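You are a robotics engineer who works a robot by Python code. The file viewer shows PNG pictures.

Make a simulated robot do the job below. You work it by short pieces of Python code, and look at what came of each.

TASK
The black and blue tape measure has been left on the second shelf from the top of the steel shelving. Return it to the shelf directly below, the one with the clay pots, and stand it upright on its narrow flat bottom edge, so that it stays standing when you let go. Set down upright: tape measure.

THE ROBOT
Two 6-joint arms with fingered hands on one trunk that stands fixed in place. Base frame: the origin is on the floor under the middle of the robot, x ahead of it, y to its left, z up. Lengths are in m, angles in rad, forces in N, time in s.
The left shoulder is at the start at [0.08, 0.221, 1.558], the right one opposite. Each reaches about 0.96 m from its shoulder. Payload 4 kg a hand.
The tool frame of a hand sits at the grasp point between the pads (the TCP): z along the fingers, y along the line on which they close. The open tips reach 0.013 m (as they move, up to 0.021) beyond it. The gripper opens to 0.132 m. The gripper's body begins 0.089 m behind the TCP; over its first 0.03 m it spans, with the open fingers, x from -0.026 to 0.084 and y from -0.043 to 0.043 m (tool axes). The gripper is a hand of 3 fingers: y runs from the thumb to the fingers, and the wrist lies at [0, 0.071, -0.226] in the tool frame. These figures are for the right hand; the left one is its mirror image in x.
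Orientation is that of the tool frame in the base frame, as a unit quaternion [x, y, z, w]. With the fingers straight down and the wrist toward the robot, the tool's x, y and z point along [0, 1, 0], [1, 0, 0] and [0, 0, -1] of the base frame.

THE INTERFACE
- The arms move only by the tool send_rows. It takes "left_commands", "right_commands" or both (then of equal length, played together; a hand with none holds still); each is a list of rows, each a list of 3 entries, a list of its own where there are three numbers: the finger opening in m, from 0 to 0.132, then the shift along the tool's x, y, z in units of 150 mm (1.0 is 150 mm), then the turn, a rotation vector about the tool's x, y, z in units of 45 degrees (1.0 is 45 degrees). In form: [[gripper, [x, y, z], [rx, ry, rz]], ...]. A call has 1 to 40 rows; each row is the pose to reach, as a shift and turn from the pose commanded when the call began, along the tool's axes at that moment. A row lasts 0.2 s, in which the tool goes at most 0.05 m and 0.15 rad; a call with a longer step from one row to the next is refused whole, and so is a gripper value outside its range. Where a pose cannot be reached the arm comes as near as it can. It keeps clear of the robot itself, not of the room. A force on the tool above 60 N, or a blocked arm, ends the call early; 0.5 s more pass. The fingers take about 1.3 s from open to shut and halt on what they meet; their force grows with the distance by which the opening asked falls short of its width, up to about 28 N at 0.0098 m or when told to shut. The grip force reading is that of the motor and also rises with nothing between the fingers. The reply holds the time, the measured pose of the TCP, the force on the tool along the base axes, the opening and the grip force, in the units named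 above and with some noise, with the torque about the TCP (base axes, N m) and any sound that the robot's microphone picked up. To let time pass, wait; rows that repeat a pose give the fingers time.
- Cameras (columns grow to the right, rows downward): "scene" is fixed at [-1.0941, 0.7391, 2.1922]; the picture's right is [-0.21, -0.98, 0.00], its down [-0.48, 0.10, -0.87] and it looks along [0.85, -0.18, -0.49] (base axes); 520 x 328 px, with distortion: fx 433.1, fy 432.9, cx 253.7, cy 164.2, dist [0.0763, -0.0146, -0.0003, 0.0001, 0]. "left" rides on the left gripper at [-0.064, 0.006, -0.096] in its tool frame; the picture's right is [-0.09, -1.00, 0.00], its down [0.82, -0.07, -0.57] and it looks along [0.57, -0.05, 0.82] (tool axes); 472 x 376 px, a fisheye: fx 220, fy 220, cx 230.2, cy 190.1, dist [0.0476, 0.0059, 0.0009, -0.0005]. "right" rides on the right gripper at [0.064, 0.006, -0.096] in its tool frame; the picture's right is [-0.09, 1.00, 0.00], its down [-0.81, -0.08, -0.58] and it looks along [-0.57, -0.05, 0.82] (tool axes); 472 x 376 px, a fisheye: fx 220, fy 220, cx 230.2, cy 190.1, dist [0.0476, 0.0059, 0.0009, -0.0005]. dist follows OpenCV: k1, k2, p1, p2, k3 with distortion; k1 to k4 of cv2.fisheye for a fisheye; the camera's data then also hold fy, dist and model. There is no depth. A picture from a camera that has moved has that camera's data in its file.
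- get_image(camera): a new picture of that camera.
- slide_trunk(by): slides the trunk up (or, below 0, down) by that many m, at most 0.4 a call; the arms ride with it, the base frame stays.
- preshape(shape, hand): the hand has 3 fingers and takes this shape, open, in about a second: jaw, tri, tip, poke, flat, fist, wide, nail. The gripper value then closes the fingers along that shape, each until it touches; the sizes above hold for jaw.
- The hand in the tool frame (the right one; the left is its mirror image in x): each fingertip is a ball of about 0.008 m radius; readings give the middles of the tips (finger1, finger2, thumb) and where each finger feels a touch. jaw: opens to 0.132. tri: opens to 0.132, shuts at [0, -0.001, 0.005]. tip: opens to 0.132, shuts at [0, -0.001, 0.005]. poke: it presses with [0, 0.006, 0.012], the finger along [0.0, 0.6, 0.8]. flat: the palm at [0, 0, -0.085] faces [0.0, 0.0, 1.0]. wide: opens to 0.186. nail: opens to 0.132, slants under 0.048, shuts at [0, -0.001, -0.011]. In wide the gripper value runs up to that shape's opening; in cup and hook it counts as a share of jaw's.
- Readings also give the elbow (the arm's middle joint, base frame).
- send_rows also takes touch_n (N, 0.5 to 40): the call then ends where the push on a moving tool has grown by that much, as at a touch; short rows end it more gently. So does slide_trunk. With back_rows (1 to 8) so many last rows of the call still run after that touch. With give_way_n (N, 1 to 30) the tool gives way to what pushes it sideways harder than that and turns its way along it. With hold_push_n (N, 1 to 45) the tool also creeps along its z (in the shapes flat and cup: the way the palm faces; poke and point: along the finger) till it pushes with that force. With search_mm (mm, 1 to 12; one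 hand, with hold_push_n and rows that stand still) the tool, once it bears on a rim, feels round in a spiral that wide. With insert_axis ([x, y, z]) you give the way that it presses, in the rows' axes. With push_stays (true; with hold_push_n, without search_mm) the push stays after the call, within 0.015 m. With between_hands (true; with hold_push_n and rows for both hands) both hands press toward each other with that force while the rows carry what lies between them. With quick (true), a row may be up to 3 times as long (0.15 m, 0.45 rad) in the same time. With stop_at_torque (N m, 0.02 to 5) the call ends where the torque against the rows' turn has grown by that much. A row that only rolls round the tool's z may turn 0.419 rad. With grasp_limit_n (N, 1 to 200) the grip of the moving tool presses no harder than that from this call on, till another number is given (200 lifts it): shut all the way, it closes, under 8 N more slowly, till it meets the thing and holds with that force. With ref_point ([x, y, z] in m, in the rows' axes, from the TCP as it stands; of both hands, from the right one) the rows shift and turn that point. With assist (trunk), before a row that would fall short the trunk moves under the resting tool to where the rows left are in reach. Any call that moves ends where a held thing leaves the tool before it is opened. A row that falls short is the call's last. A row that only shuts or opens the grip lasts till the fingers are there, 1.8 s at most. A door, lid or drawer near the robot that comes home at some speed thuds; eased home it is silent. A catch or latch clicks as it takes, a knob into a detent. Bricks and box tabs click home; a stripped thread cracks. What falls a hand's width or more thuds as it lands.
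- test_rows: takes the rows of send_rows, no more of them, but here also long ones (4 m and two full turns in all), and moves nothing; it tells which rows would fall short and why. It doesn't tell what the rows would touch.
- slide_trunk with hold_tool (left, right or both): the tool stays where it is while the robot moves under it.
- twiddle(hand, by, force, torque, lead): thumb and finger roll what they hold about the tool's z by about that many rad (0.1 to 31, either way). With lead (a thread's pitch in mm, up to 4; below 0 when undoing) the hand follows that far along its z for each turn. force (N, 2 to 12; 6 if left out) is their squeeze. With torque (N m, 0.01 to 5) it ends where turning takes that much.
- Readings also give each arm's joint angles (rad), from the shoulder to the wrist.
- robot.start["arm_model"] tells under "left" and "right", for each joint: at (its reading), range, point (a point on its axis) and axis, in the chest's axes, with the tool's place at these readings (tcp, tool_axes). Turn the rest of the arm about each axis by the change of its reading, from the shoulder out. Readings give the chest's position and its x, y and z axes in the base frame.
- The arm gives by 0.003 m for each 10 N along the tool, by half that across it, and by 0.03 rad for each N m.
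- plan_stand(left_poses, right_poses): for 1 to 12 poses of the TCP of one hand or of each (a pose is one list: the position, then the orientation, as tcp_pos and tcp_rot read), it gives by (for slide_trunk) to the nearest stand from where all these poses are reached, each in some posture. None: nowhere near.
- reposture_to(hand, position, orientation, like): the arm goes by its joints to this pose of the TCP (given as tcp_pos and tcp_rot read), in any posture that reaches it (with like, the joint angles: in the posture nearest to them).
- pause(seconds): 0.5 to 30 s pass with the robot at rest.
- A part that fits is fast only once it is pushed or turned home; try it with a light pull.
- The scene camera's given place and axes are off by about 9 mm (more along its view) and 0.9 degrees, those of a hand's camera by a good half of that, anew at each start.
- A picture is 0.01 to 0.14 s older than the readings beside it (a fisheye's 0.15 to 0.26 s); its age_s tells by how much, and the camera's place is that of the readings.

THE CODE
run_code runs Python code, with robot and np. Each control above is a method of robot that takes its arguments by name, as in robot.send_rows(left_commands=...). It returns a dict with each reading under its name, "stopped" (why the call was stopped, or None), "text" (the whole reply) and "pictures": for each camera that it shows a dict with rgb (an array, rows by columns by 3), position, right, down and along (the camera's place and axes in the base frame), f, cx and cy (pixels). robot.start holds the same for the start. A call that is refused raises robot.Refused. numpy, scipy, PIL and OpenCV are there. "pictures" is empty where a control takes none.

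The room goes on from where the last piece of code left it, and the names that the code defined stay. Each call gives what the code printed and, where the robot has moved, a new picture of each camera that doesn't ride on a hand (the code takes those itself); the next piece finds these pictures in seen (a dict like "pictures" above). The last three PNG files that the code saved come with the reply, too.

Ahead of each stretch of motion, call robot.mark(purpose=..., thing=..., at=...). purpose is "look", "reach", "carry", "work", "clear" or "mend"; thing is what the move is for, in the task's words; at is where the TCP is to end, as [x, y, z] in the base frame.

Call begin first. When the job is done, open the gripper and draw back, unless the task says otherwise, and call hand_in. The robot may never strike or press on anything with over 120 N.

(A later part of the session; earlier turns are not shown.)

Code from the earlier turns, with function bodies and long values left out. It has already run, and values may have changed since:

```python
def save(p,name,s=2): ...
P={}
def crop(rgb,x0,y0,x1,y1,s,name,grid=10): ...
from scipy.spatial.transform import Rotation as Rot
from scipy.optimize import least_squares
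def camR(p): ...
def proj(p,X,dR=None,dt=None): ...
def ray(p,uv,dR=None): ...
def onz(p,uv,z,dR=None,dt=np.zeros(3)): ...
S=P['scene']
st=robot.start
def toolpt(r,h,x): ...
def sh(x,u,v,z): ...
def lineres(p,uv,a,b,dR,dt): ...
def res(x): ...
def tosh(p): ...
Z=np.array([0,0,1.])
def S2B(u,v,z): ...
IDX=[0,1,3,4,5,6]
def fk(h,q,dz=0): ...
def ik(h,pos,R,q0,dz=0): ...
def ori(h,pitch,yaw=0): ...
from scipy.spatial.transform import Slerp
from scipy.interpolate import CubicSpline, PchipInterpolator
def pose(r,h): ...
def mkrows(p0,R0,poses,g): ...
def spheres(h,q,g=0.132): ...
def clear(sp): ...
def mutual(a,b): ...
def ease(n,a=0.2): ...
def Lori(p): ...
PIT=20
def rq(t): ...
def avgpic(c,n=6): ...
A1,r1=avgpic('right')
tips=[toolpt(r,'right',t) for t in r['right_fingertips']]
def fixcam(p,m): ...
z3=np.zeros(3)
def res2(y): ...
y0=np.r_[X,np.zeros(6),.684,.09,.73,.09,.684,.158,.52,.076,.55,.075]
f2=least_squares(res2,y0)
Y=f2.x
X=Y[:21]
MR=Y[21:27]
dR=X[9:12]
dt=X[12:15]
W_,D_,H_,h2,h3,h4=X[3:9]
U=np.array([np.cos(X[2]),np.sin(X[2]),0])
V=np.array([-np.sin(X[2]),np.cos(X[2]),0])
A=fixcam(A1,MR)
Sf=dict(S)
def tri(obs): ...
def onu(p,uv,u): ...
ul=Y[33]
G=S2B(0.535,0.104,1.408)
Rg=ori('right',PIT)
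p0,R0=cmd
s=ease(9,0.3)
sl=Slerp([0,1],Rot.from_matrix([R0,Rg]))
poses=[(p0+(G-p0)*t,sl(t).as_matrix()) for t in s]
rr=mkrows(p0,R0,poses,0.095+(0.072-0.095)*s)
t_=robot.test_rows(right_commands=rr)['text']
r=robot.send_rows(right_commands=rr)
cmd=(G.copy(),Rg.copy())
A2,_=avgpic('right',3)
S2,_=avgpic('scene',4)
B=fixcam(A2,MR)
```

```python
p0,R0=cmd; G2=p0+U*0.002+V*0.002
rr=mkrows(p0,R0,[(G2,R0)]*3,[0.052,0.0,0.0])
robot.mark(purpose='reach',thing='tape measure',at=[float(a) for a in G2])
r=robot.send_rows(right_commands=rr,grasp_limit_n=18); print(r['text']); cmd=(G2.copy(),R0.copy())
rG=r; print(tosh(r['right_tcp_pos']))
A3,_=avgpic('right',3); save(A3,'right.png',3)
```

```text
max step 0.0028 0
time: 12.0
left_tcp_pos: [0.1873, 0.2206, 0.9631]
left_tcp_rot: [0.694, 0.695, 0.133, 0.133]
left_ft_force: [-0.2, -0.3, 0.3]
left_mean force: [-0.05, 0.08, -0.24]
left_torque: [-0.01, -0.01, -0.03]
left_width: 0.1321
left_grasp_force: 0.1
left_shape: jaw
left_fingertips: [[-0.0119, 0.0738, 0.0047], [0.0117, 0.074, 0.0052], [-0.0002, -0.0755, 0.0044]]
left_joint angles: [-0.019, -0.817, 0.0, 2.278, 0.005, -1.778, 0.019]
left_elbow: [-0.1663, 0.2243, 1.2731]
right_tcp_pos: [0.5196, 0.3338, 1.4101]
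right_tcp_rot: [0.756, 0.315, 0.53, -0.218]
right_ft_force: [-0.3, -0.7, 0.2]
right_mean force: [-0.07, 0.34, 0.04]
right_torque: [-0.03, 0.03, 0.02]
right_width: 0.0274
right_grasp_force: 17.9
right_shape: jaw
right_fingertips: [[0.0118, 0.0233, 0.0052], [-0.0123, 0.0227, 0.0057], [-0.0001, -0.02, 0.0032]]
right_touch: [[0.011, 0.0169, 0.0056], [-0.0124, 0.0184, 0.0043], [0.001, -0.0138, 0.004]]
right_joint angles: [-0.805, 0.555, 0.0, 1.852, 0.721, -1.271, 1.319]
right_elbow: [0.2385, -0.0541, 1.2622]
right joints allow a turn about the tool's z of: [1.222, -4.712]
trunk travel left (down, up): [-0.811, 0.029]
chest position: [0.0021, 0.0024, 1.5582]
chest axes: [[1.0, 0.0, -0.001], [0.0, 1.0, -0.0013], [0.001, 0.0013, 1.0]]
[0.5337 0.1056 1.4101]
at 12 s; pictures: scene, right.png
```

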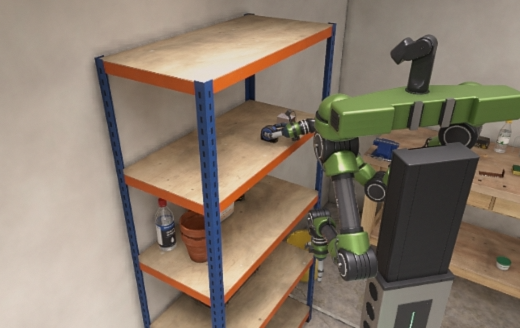

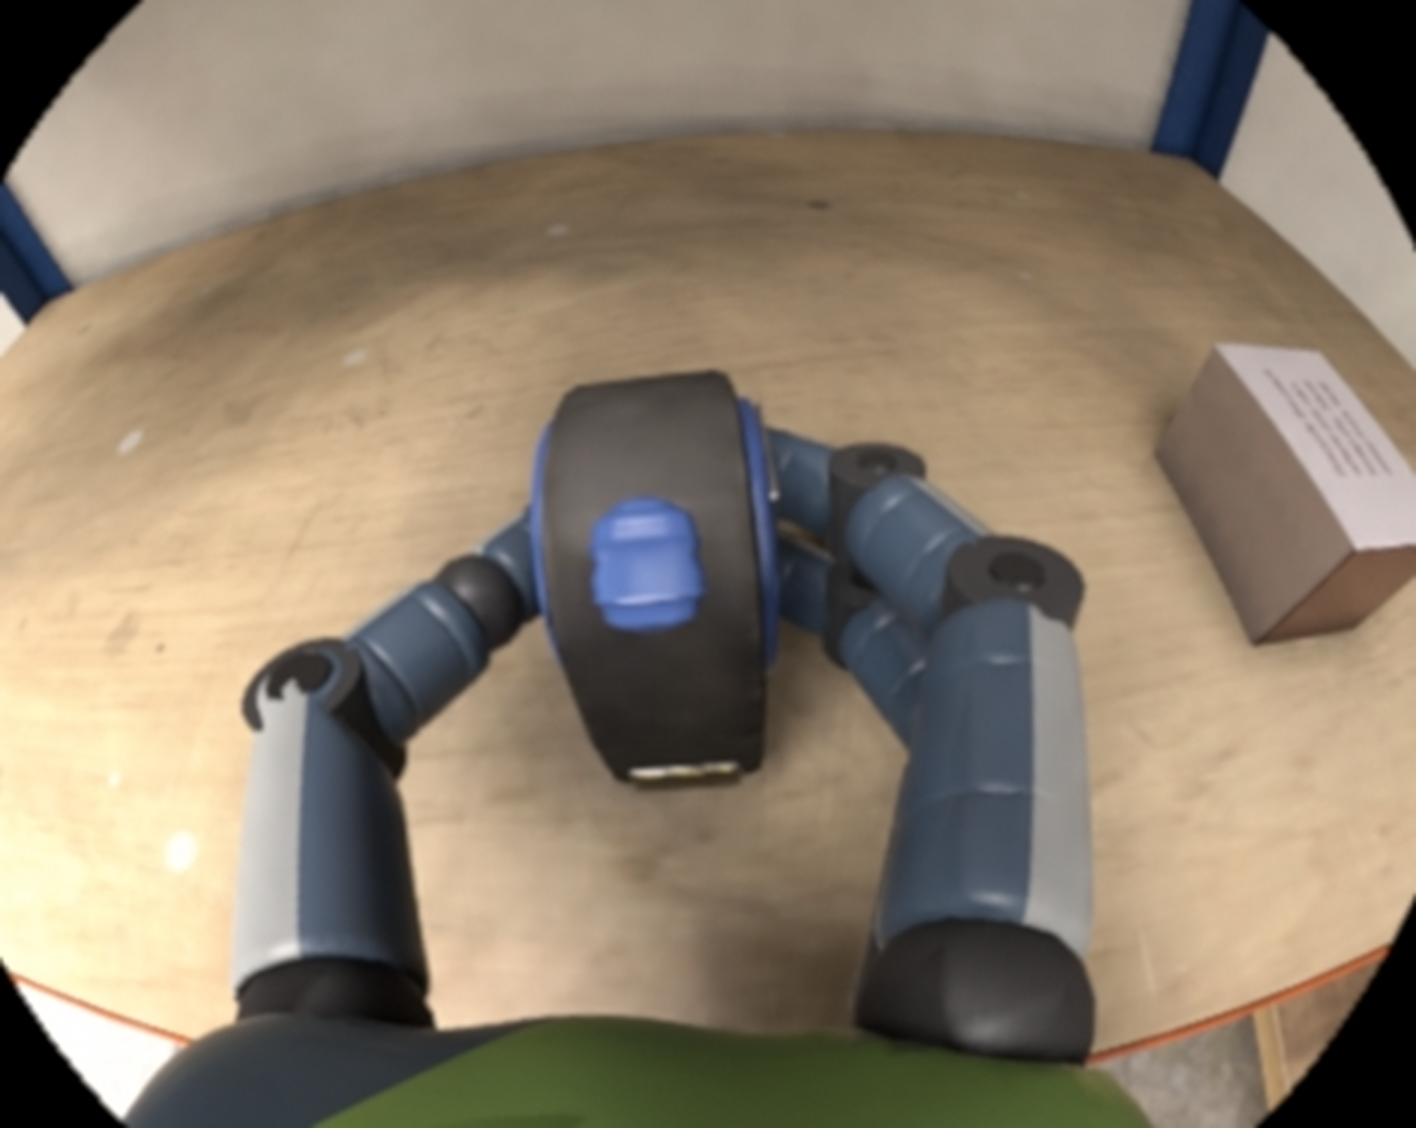

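```python
p0,R0=cmd; c0=tosh(p0); zp=c0[2]-h2+h3
way=np.array([c0,[0.538,0.095,1.435],[0.55,0.03,1.447],[0.57,-0.05,1.435],[0.585,-0.088,1.38],[0.595,-0.092,1.28],[0.60,-0.07,1.16],[0.595,-0.01,1.07],[0.59,0.07,1.025],[0.59,0.11,zp+0.016]])
d=np.r_[0,np.cumsum(np.linalg.norm(np.diff(way,axis=0),axis=1))]
cs=PchipInterpolator(d,way); N=28; s=ease(N,0.22)
poses=[(S2B(*cs(t*d[-1])),R0) for t in s]
q=r['right_joint angles']; sa=spheres('left',r['left_joint angles'])
for p,R in poses:
    q,e=ik('right',p,R,q); sb=spheres('right',q,0.03)
    tp=[(p+V*a+Z*b,0.018,'tape') for a in (-.02,.02) for b in (-.02,.02)]
    print(tosh(p).round(3),q[IDX].round(2),round(e,3),*clear(sb),*clear(tp),*mutual(sa,sb))
rr=mkrows(p0,R0,poses,0.0)
t_=robot.test_rows(right_commands=rr)['text']; print(t_); assert t_.startswith('every row')
```

```text
[0.537 0.105 1.411] [-0.8   0.56  1.84  0.73 -1.27  1.32] 0.0 0.012 f -0.004 tape 0.18 fore upper
[0.537 0.103 1.42 ] [-0.8   0.57  1.85  0.72 -1.29  1.33] 0.0 0.021 f 0.005 tape 0.179 fore upper
[0.538 0.098 1.432] [-0.8   0.58  1.88  0.72 -1.32  1.36] 0.0 0.033 f 0.018 tape 0.178 fore upper
[0.539 0.086 1.439] [-0.8   0.58  1.92  0.71 -1.35  1.38] 0.0 0.039 f 0.024 tape 0.18 fore upper
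[0.544 0.062 1.444] [-0.79  0.54  2.01  0.72 -1.39  1.42] 0.0 0.045 f 0.029 tape 0.185 fore upper
[0.55  0.03  1.447] [-0.77  0.5   2.12  0.72 -1.44  1.45] 0.0 0.047 f 0.032 tape 0.193 fore upper
[ 0.557 -0.003  1.445] [-0.75  0.44  2.23  0.74 -1.49  1.48] 0.0 0.045 f 0.03 tape 0.205 fore upper
[ 0.566 -0.035  1.439] [-0.72  0.37  2.33  0.76 -1.52  1.49] 0.0 0.051 f 0.027 tape 0.199 upper body
[ 0.573 -0.061  1.429] [-0.69  0.3   2.4   0.79 -1.53  1.48] 0.0 0.062 f 0.033 tape 0.2 upper body
[ 0.581 -0.082  1.4  ] [-0.66  0.18  2.45  0.82 -1.49  1.42] 0.0 0.071 f 0.044 tape 0.209 upper body
[ 0.587 -0.089  1.369] [-0.64  0.09  2.44  0.85 -1.43  1.34] 0.0 0.071 f 0.051 tape 0.192 fore th2
[ 0.59  -0.091  1.337] [-0.63  0.01  2.4   0.88 -1.36  1.24] 0.0 0.073 f 0.053 tape 0.173 fore th2
[ 0.593 -0.092  1.304] [-0.62 -0.06  2.35  0.91 -1.29  1.14] 0.0 0.075 f 0.054 tape 0.155 fore th2
[ 0.596 -0.092  1.271] [-0.61 -0.11  2.29  0.94 -1.23  1.05] 0.0 0.086 f 0.062 tape 0.142 fore th2
[ 0.597 -0.089  1.238] [-0.6  -0.14  2.22  0.98 -1.17  0.95] 0.0 0.103 f 0.08 tape 0.134 fore th2
[ 0.599 -0.082  1.205] [-0.6  -0.16  2.13  1.02 -1.12  0.85] 0.0 0.125 f 0.102 tape 0.133 fore th2
[ 0.6   -0.074  1.173] [-0.61 -0.16  2.03  1.06 -1.07  0.76] 0.0 0.131 cam 0.126 tape 0.137 fore th2
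[ 0.6   -0.064  1.143] [-0.61 -0.14  1.93  1.1  -1.02  0.68] 0.0 0.136 cam 0.152 tape 0.143 fore body
[ 0.598 -0.047  1.113] [-0.62 -0.1   1.81  1.15 -0.97  0.59] 0.0 0.141 cam 0.122 tape 0.145 f2 th2
[ 0.596 -0.026  1.086] [-0.64 -0.05  1.68  1.19 -0.93  0.51] 0.0 0.111 f 0.093 tape 0.142 f2 th2
[ 0.595 -0.004  1.065] [-0.65  0.02  1.54  1.24 -0.89  0.43] 0.0 0.087 f 0.071 tape 0.141 f2 body
[0.592 0.024 1.048] [-0.67  0.1   1.4   1.29 -0.86  0.36] 0.0 0.07 f 0.054 tape 0.142 f2 body
[0.59  0.051 1.035] [-0.68  0.18  1.25  1.34 -0.83  0.28] 0.0 0.056 f 0.041 tape 0.149 f body
[0.59  0.073 1.024] [-0.68  0.26  1.11  1.39 -0.81  0.2 ] 0.0 0.045 f 0.03 tape 0.156 f body
[0.59  0.089 1.015] [-0.69  0.32  0.99  1.45 -0.8   0.13] 0.0 0.036 f 0.021 tape 0.163 f body
[0.59  0.101 1.008] [-0.69  0.38  0.89  1.5  -0.79  0.06] 0.0 0.03 f 0.015 tape 0.167 f wr
[0.59  0.108 1.005] [-0.69  0.41  0.82  1.53 -0.79  0.01] 0.0 0.026 f 0.011 tape 0.169 f wr
[0.59  0.11  1.003] [-0.69  0.42  0.8   1.54 -0.79 -0.  ] 0.0 0.025 f 0.01 tape 0.17 f wr
max step 0.0361 0
every row is in reach
right fingertips at the last pose, as now bent (base frame): [[0.583, 0.287, 1.014], [0.577, 0.281, 0.992], [0.549, 0.314, 1.003]]
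at 12 s; pictures: scene
```

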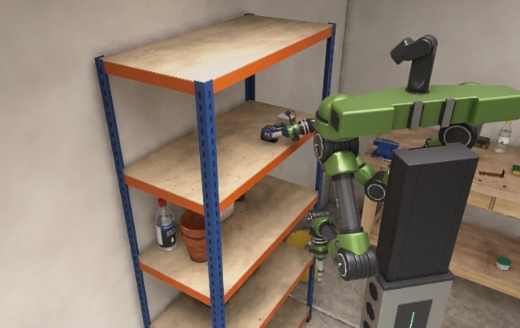

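```python
robot.mark(purpose='carry',thing='tape measure',at=[float(a) for a in S2B(0.59,0.11,zp)])
r=robot.send_rows(right_commands=rr); print(r['text']); cmd=(poses[-1][0].copy(),R0.copy())
print(tosh(r['right_tcp_pos']), Rot.from_matrix(pose(r,'right')[1]@pose(rG,'right')[1].T).as_rotvec())
A4,_=avgpic('right',3); save(A4,'right.png',3)
S4,_=avgpic('scene',4); crop(S4['rgb'],220,170,330,260,10,'c1.png')
```

```text
time: 18.8
left_tcp_pos: [0.1888, 0.2208, 0.9626]
left_tcp_rot: [0.694, 0.695, 0.133, 0.133]
left_ft_force: [0.7, 0.2, -0.4]
left_torque: [0.01, 0.01, -0.02]
left_width: 0.1321
left_grasp_force: 0.1
left_shape: jaw
left_fingertips: [[-0.0119, 0.0738, 0.0047], [0.0117, 0.074, 0.0052], [-0.0002, -0.0755, 0.0044]]
left_joint angles: [-0.014, -0.817, 0.0, 2.276, 0.003, -1.777, 0.014]
left_elbow: [-0.168, 0.2226, 1.273]
right_tcp_pos: [0.5584, 0.2977, 1.0049]
right_tcp_rot: [0.756, 0.315, 0.53, -0.219]
right_ft_force: [0.5, 0.5, -2.2]
right_torque: [0.01, 0.0, 0.02]
right_width: 0.0284
right_grasp_force: 18.2
right_shape: jaw
right_fingertips: [[0.0131, 0.0219, 0.0051], [-0.0123, 0.0227, 0.0057], [0.0006, -0.0207, 0.0035]]
right_touch: [[0.0109, 0.0173, 0.0054], [-0.0122, 0.0165, 0.0053], [-0.0003, -0.0152, 0.0035]]
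right_joint angles: [-0.696, 0.4, 0.0, 0.846, 1.517, -0.784, 0.03]
right_elbow: [0.2187, -0.1048, 1.228]
right joints allow a turn about the tool's z of: [1.222, -4.363]
trunk travel left (down, up): [-0.811, 0.029]
chest position: [0.0024, 0.0021, 1.5583]
chest axes: [[1.0, 0.0, -0.0012], [0.0, 1.0, -0.0011], [0.0012, 0.0011, 1.0]]
[0.5867 0.1074 1.0049] [0.0015 0.0006 0.0011]
at 19 s; pictures: scene, right.png, c1.png
```

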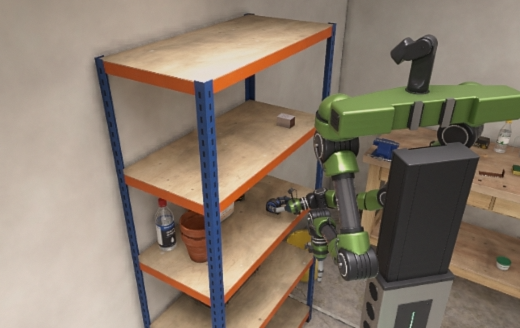

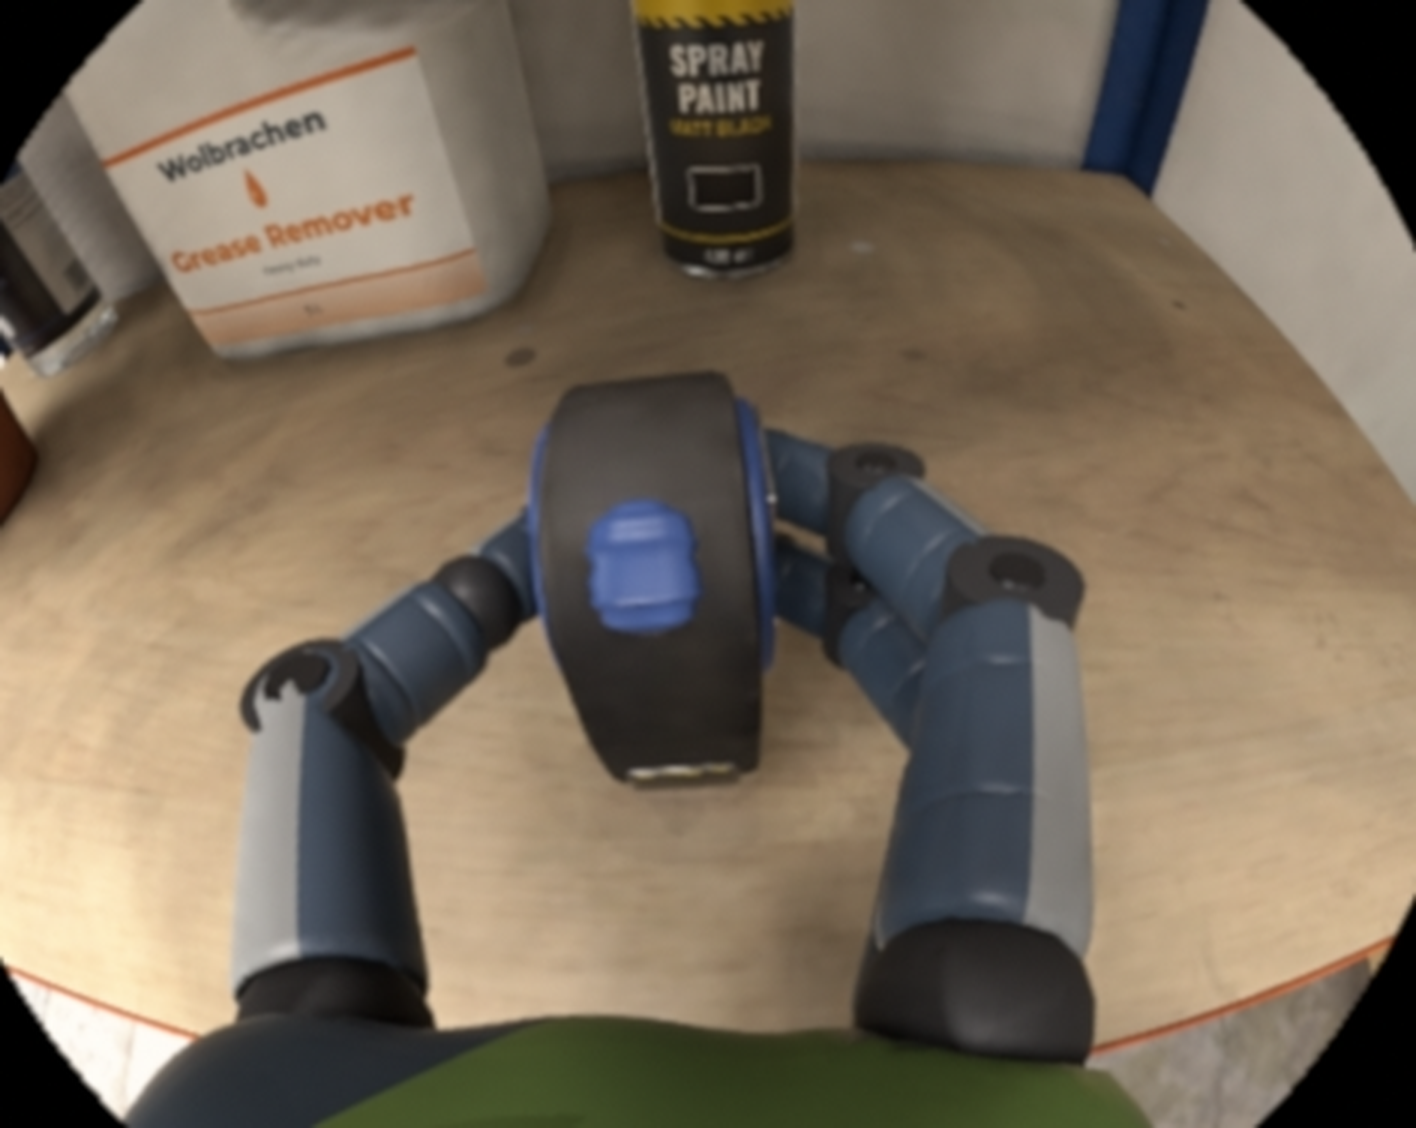

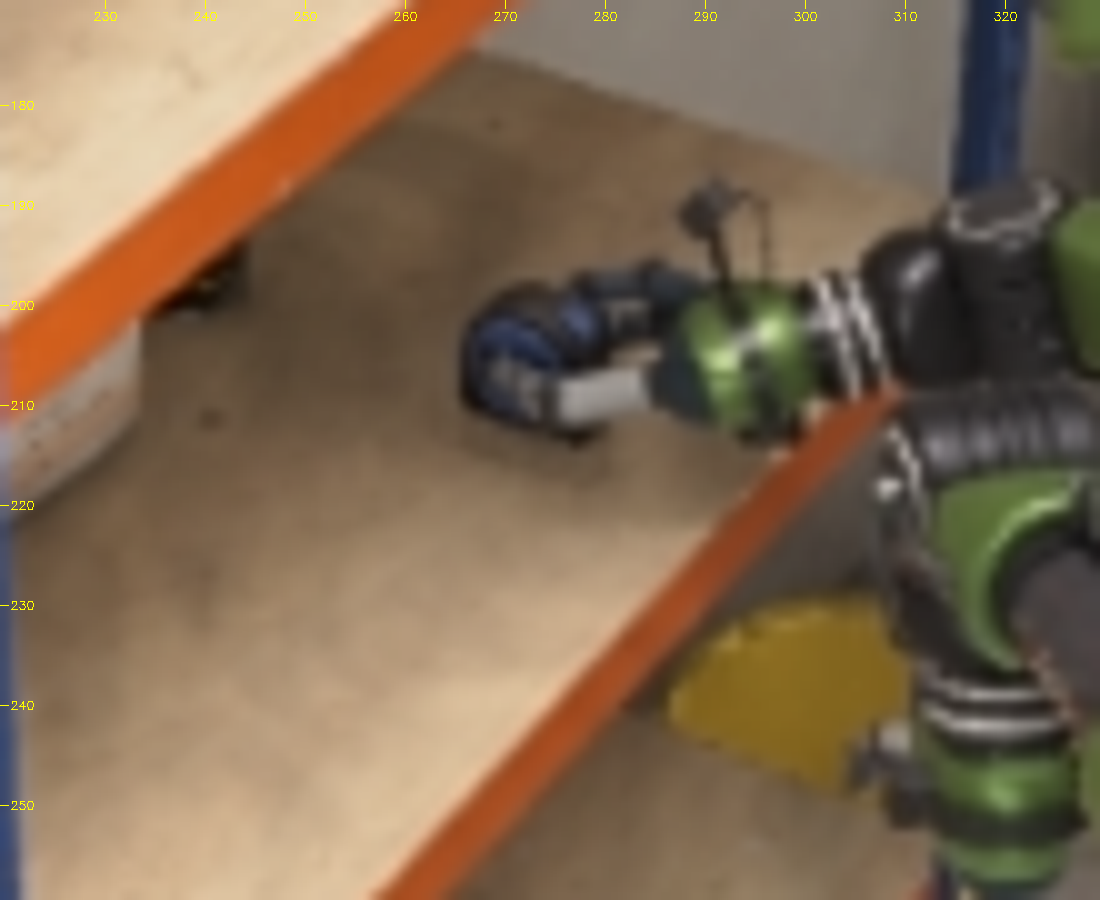

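```python
p0,R0=cmd
dz=[0.004,0.008,0.011,0.013,0.015,0.017,0.019,0.021,0.023,0.025]
rr=mkrows(p0,R0,[(p0-Z*a,R0) for a in dz],0.0)
robot.mark(purpose='carry',thing='tape measure',at=[float(a) for a in S2B(0.59,0.11,zp)])
r=robot.send_rows(right_commands=rr,touch_n=3.0); print(r['text'])
print(tosh(r['right_tcp_pos']), Rot.from_matrix(pose(r,'right')[1]@pose(rG,'right')[1].T).as_rotvec())
rs=[robot.get_image(camera='right') for i in range(5)]
print([x.get('right_ft_force') for x in rs])
A5=rs[-1]['pictures']['right']; save(A5,'right.png',3)
```

```text
max step 0.004 0
time: 21.3
left_tcp_pos: [0.1887, 0.2206, 0.9626]
left_tcp_rot: [0.694, 0.695, 0.133, 0.133]
left_ft_force: [0.3, 0.6, -1.3]
left_torque: [-0.04, -0.01, 0.02]
left_width: 0.1321
left_grasp_force: 0.1
left_shape: jaw
left_fingertips: [[-0.0119, 0.0738, 0.0047], [0.0117, 0.074, 0.0052], [-0.0002, -0.0755, 0.0044]]
left_joint angles: [-0.014, -0.817, 0.0, 2.276, 0.003, -1.777, 0.014]
left_elbow: [-0.168, 0.2226, 1.273]
right_tcp_pos: [0.5604, 0.2965, 0.9875]
right_tcp_rot: [0.756, 0.315, 0.531, -0.218]
right_ft_force: [0.4, 0.1, 0.5]
right_torque: [-0.03, -0.02, -0.01]
right_width: 0.0285
right_grasp_force: 18.5
right_shape: jaw
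right_fingertips: [[0.0131, 0.0219, 0.0051], [-0.0121, 0.022, 0.0049], [0.0006, -0.0207, 0.0035]]
right_touch: [[0.0116, 0.0175, 0.0052], [-0.0116, 0.016, 0.005], [0.0005, -0.0158, 0.0036]]
right_joint angles: [-0.696, 0.45, 0.0, 0.7, 1.613, -0.784, -0.108]
right_elbow: [0.2328, -0.0981, 1.2375]
right joints allow a turn about the tool's z of: [0.698, -3.665]
trunk travel left (down, up): [-0.811, 0.029]
chest position: [0.0021, 0.0011, 1.5585]
chest axes: [[1.0, 0.0, -0.001], [0.0, 1.0, -0.0009], [0.001, 0.0009, 1.0]]
stopped in row 10 (right hand): the force on the tool changed by as much as was asked; the commanded pose now lies on the row's line, as far along as the tool got
[0.5889 0.1079 0.9875] [ 0.0006 -0.0015 -0.0004]
[None, None, None, None, None]
at 21 s; pictures: scene, right.png
```

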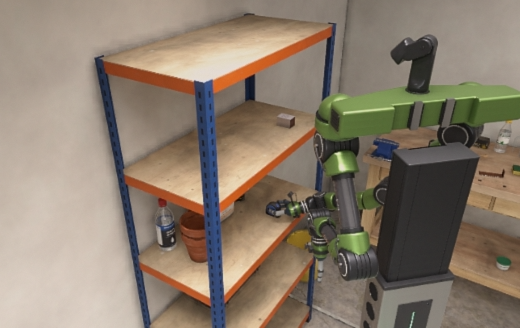

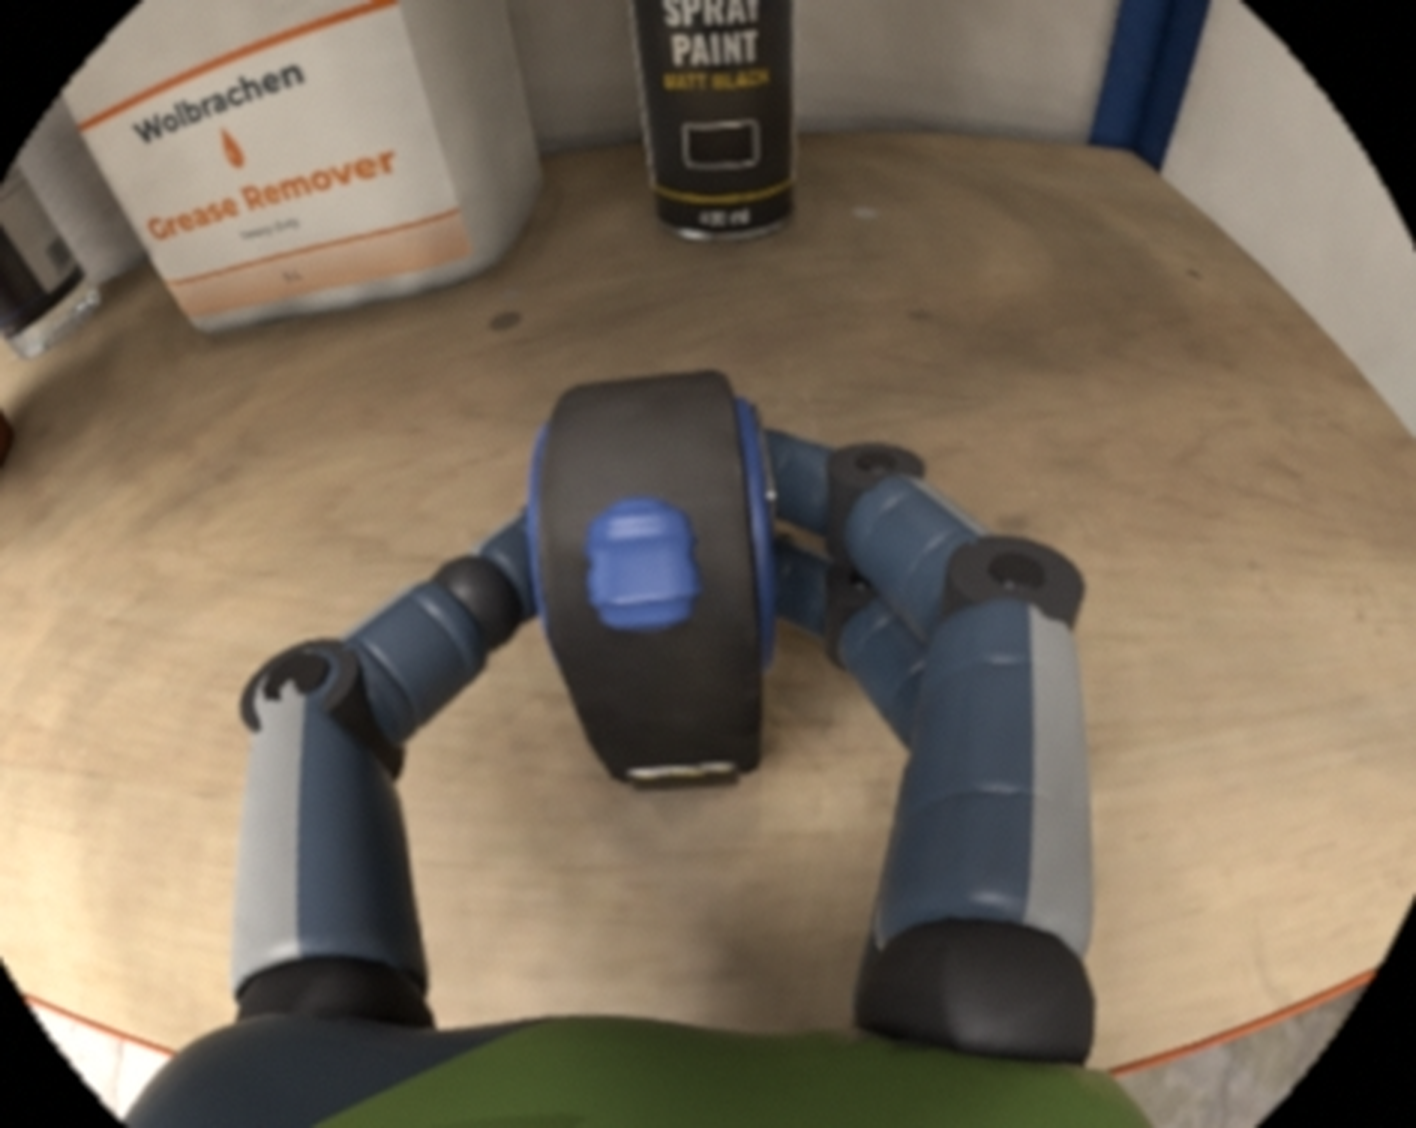

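```python
p0=np.array(r['right_tcp_pos']); R0=cmd[1]
E=p0-V*0.20+Z*0.075+U*0.01
s=ease(10,0.35)
poses=[(p0,R0)]*2+[(p0+(E-p0)*t,R0) for t in s]
g=[0.04,0.075]+[0.08]*10
rr=mkrows(p0,R0,poses,g)
t_=robot.test_rows(right_commands=rr)['text']; assert t_.startswith('every row'),t_
robot.mark(purpose='clear',thing='tape measure',at=[float(a) for a in E])
r=robot.send_rows(right_commands=rr); print(r['text'])
A6,_=avgpic('right',3); save(A6,'right.png',3)
S6,_=avgpic('scene',6); crop(S6['rgb'],230,175,320,240,12,'c1.png'); save(S6,'scene.png',3)
```

```text
max step 0.0329 0
time: 26.3
left_tcp_pos: [0.1872, 0.2196, 0.9626]
left_tcp_rot: [0.694, 0.694, 0.135, 0.134]
left_ft_force: [-0.5, -0.4, 0.6]
left_torque: [0.0, -0.01, -0.03]
left_width: 0.1321
left_grasp_force: 0.0
left_shape: jaw
left_fingertips: [[-0.0119, 0.0738, 0.0047], [0.0117, 0.074, 0.0052], [-0.0002, -0.0755, 0.0044]]
left_joint angles: [-0.014, -0.817, 0.0, 2.276, 0.003, -1.777, 0.014]
left_elbow: [-0.168, 0.2226, 1.273]
right_tcp_pos: [0.4257, 0.1465, 1.0598]
right_tcp_rot: [0.756, 0.314, 0.531, -0.221]
right_ft_force: [0.6, 0.4, -0.7]
right_torque: [-0.03, 0.02, -0.03]
right_width: 0.0796
right_grasp_force: 0.1
right_shape: jaw
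right_fingertips: [[0.0119, 0.0467, 0.0053], [-0.0129, 0.0476, 0.0061], [-0.0007, -0.0493, 0.0037]]
right_joint angles: [-0.595, -0.215, 0.0, 1.758, 1.262, -0.937, 0.389]
right_elbow: [0.0451, -0.246, 1.1856]
right joints allow a turn about the tool's z of: [1.222, -4.538]
trunk travel left (down, up): [-0.811, 0.029]
chest position: [0.0006, 0.0002, 1.5578]
chest axes: [[1.0, 0.0, -0.0003], [0.0, 1.0, -0.0003], [0.0003, 0.0003, 1.0]]
at 26 s; pictures: scene, right.png, c1.png, scene.png
```

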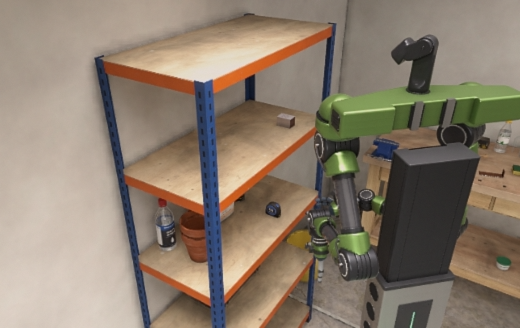

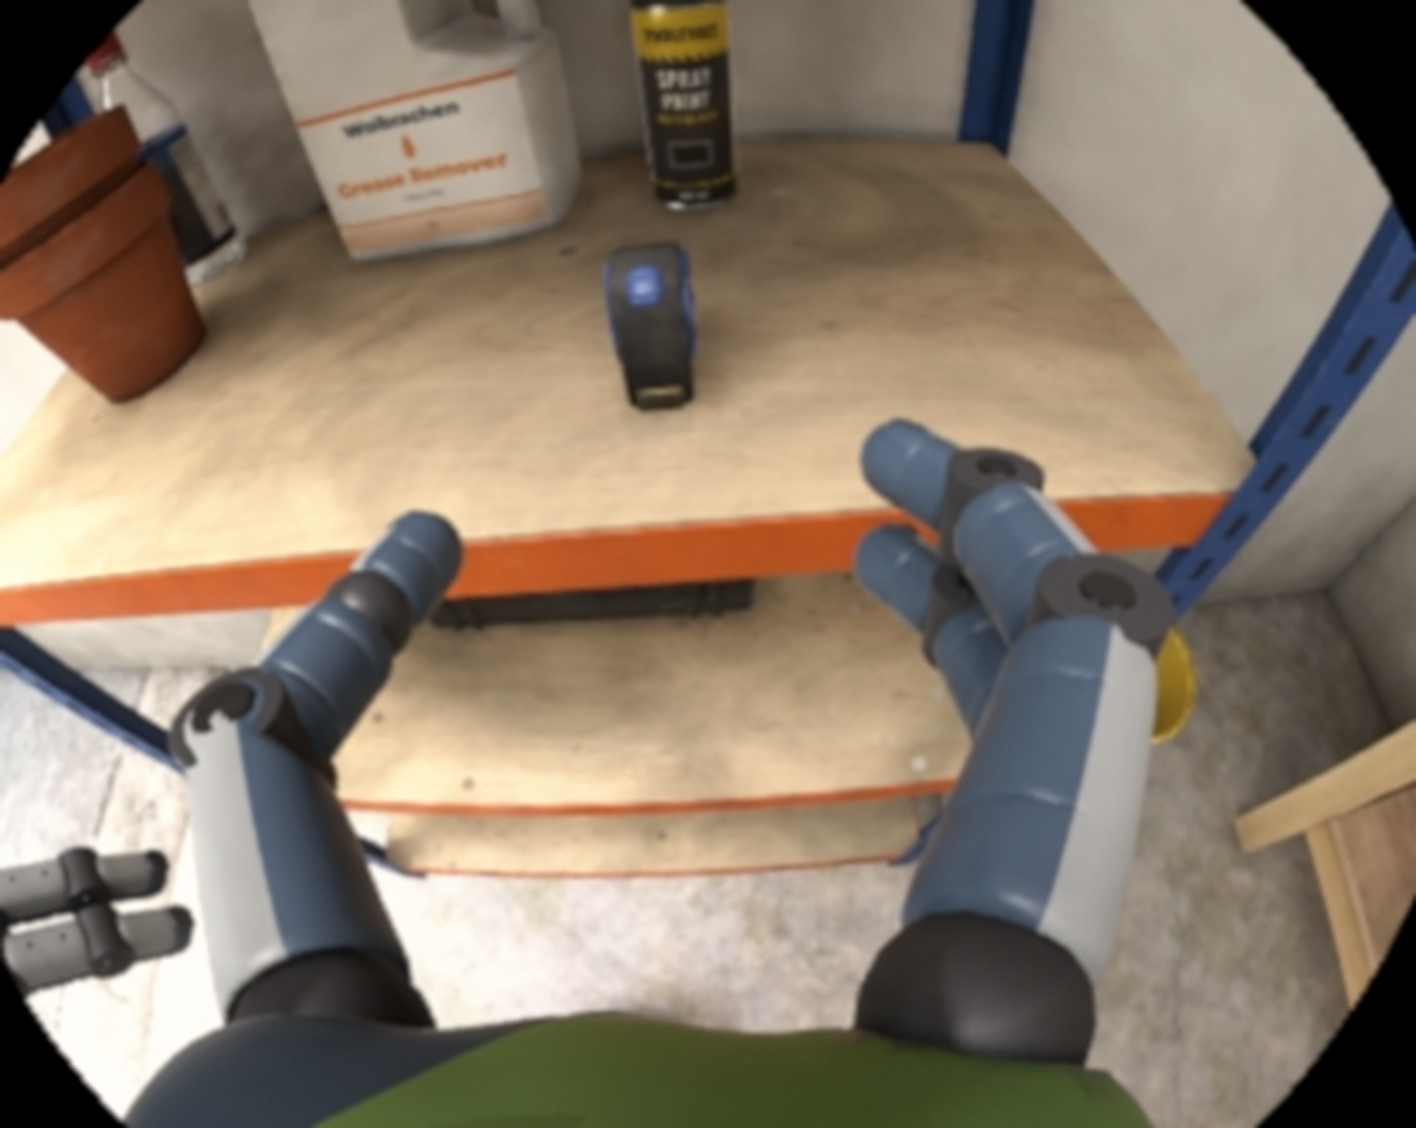

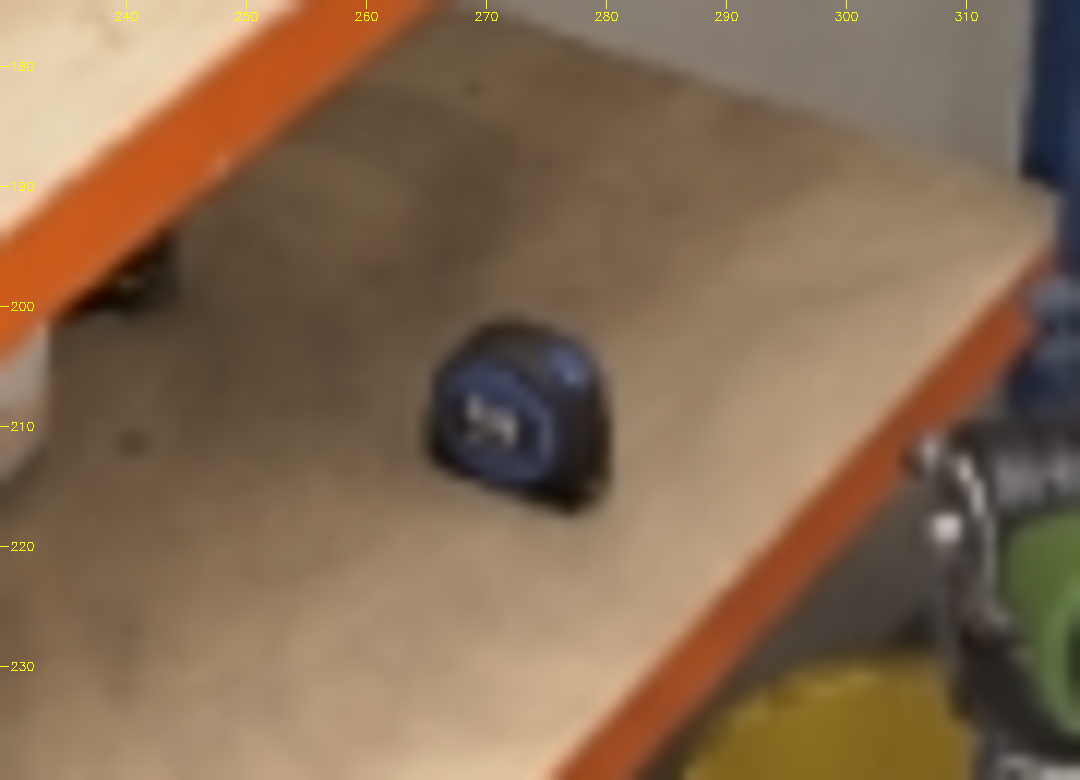

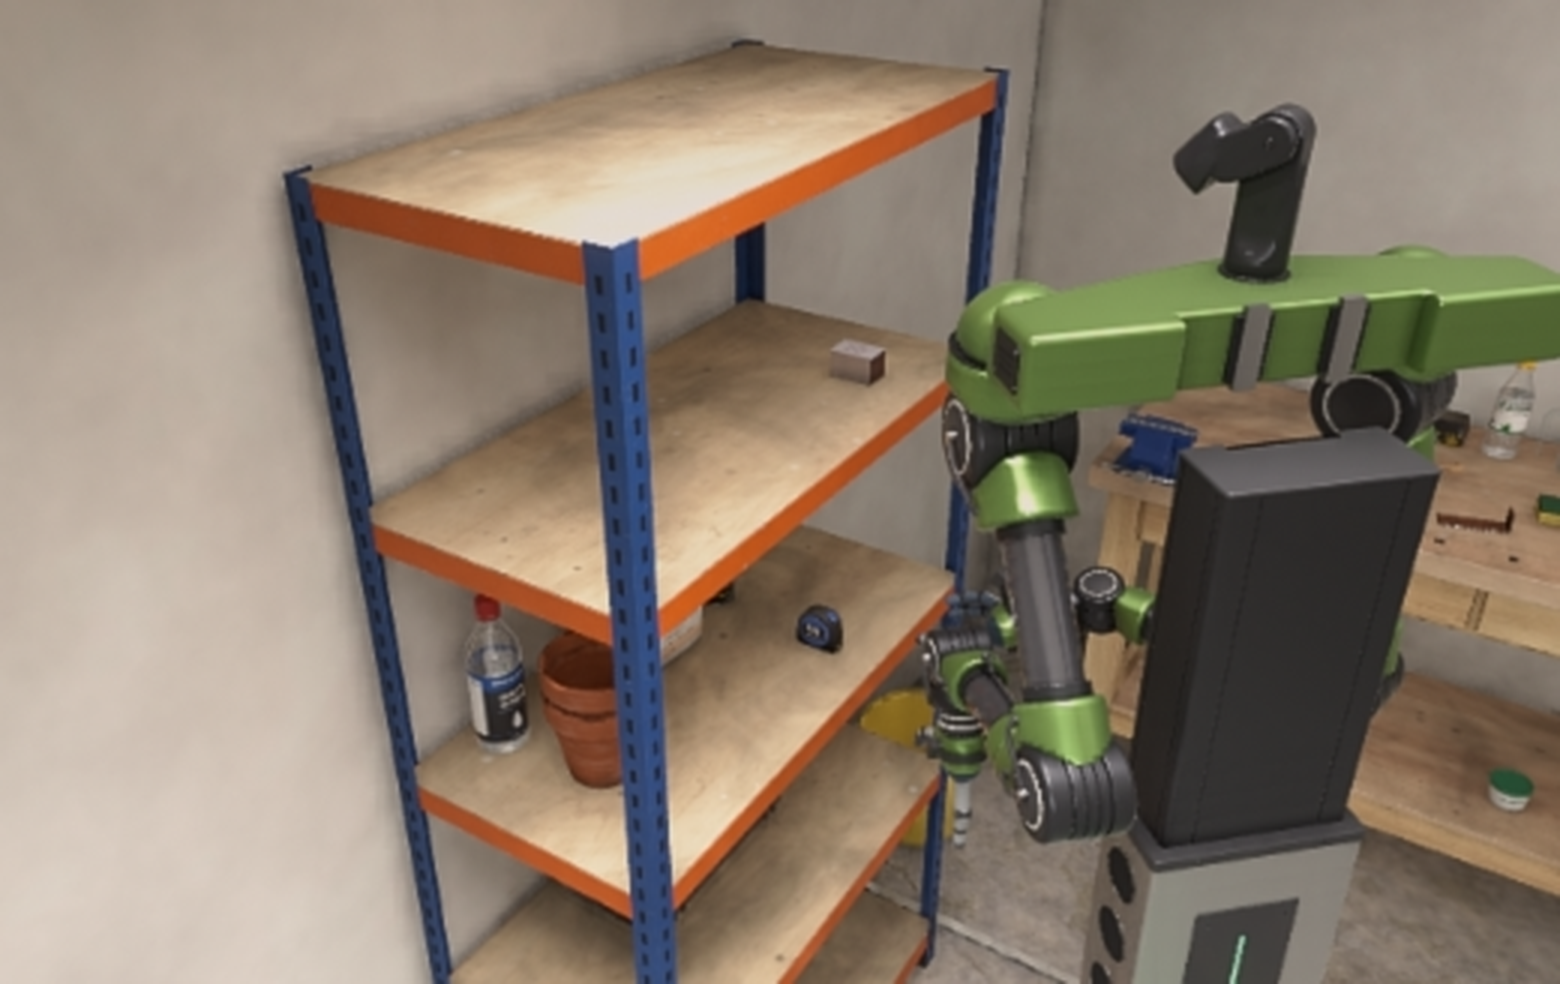

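Request:
hand_in()

```text
Handed in.
```

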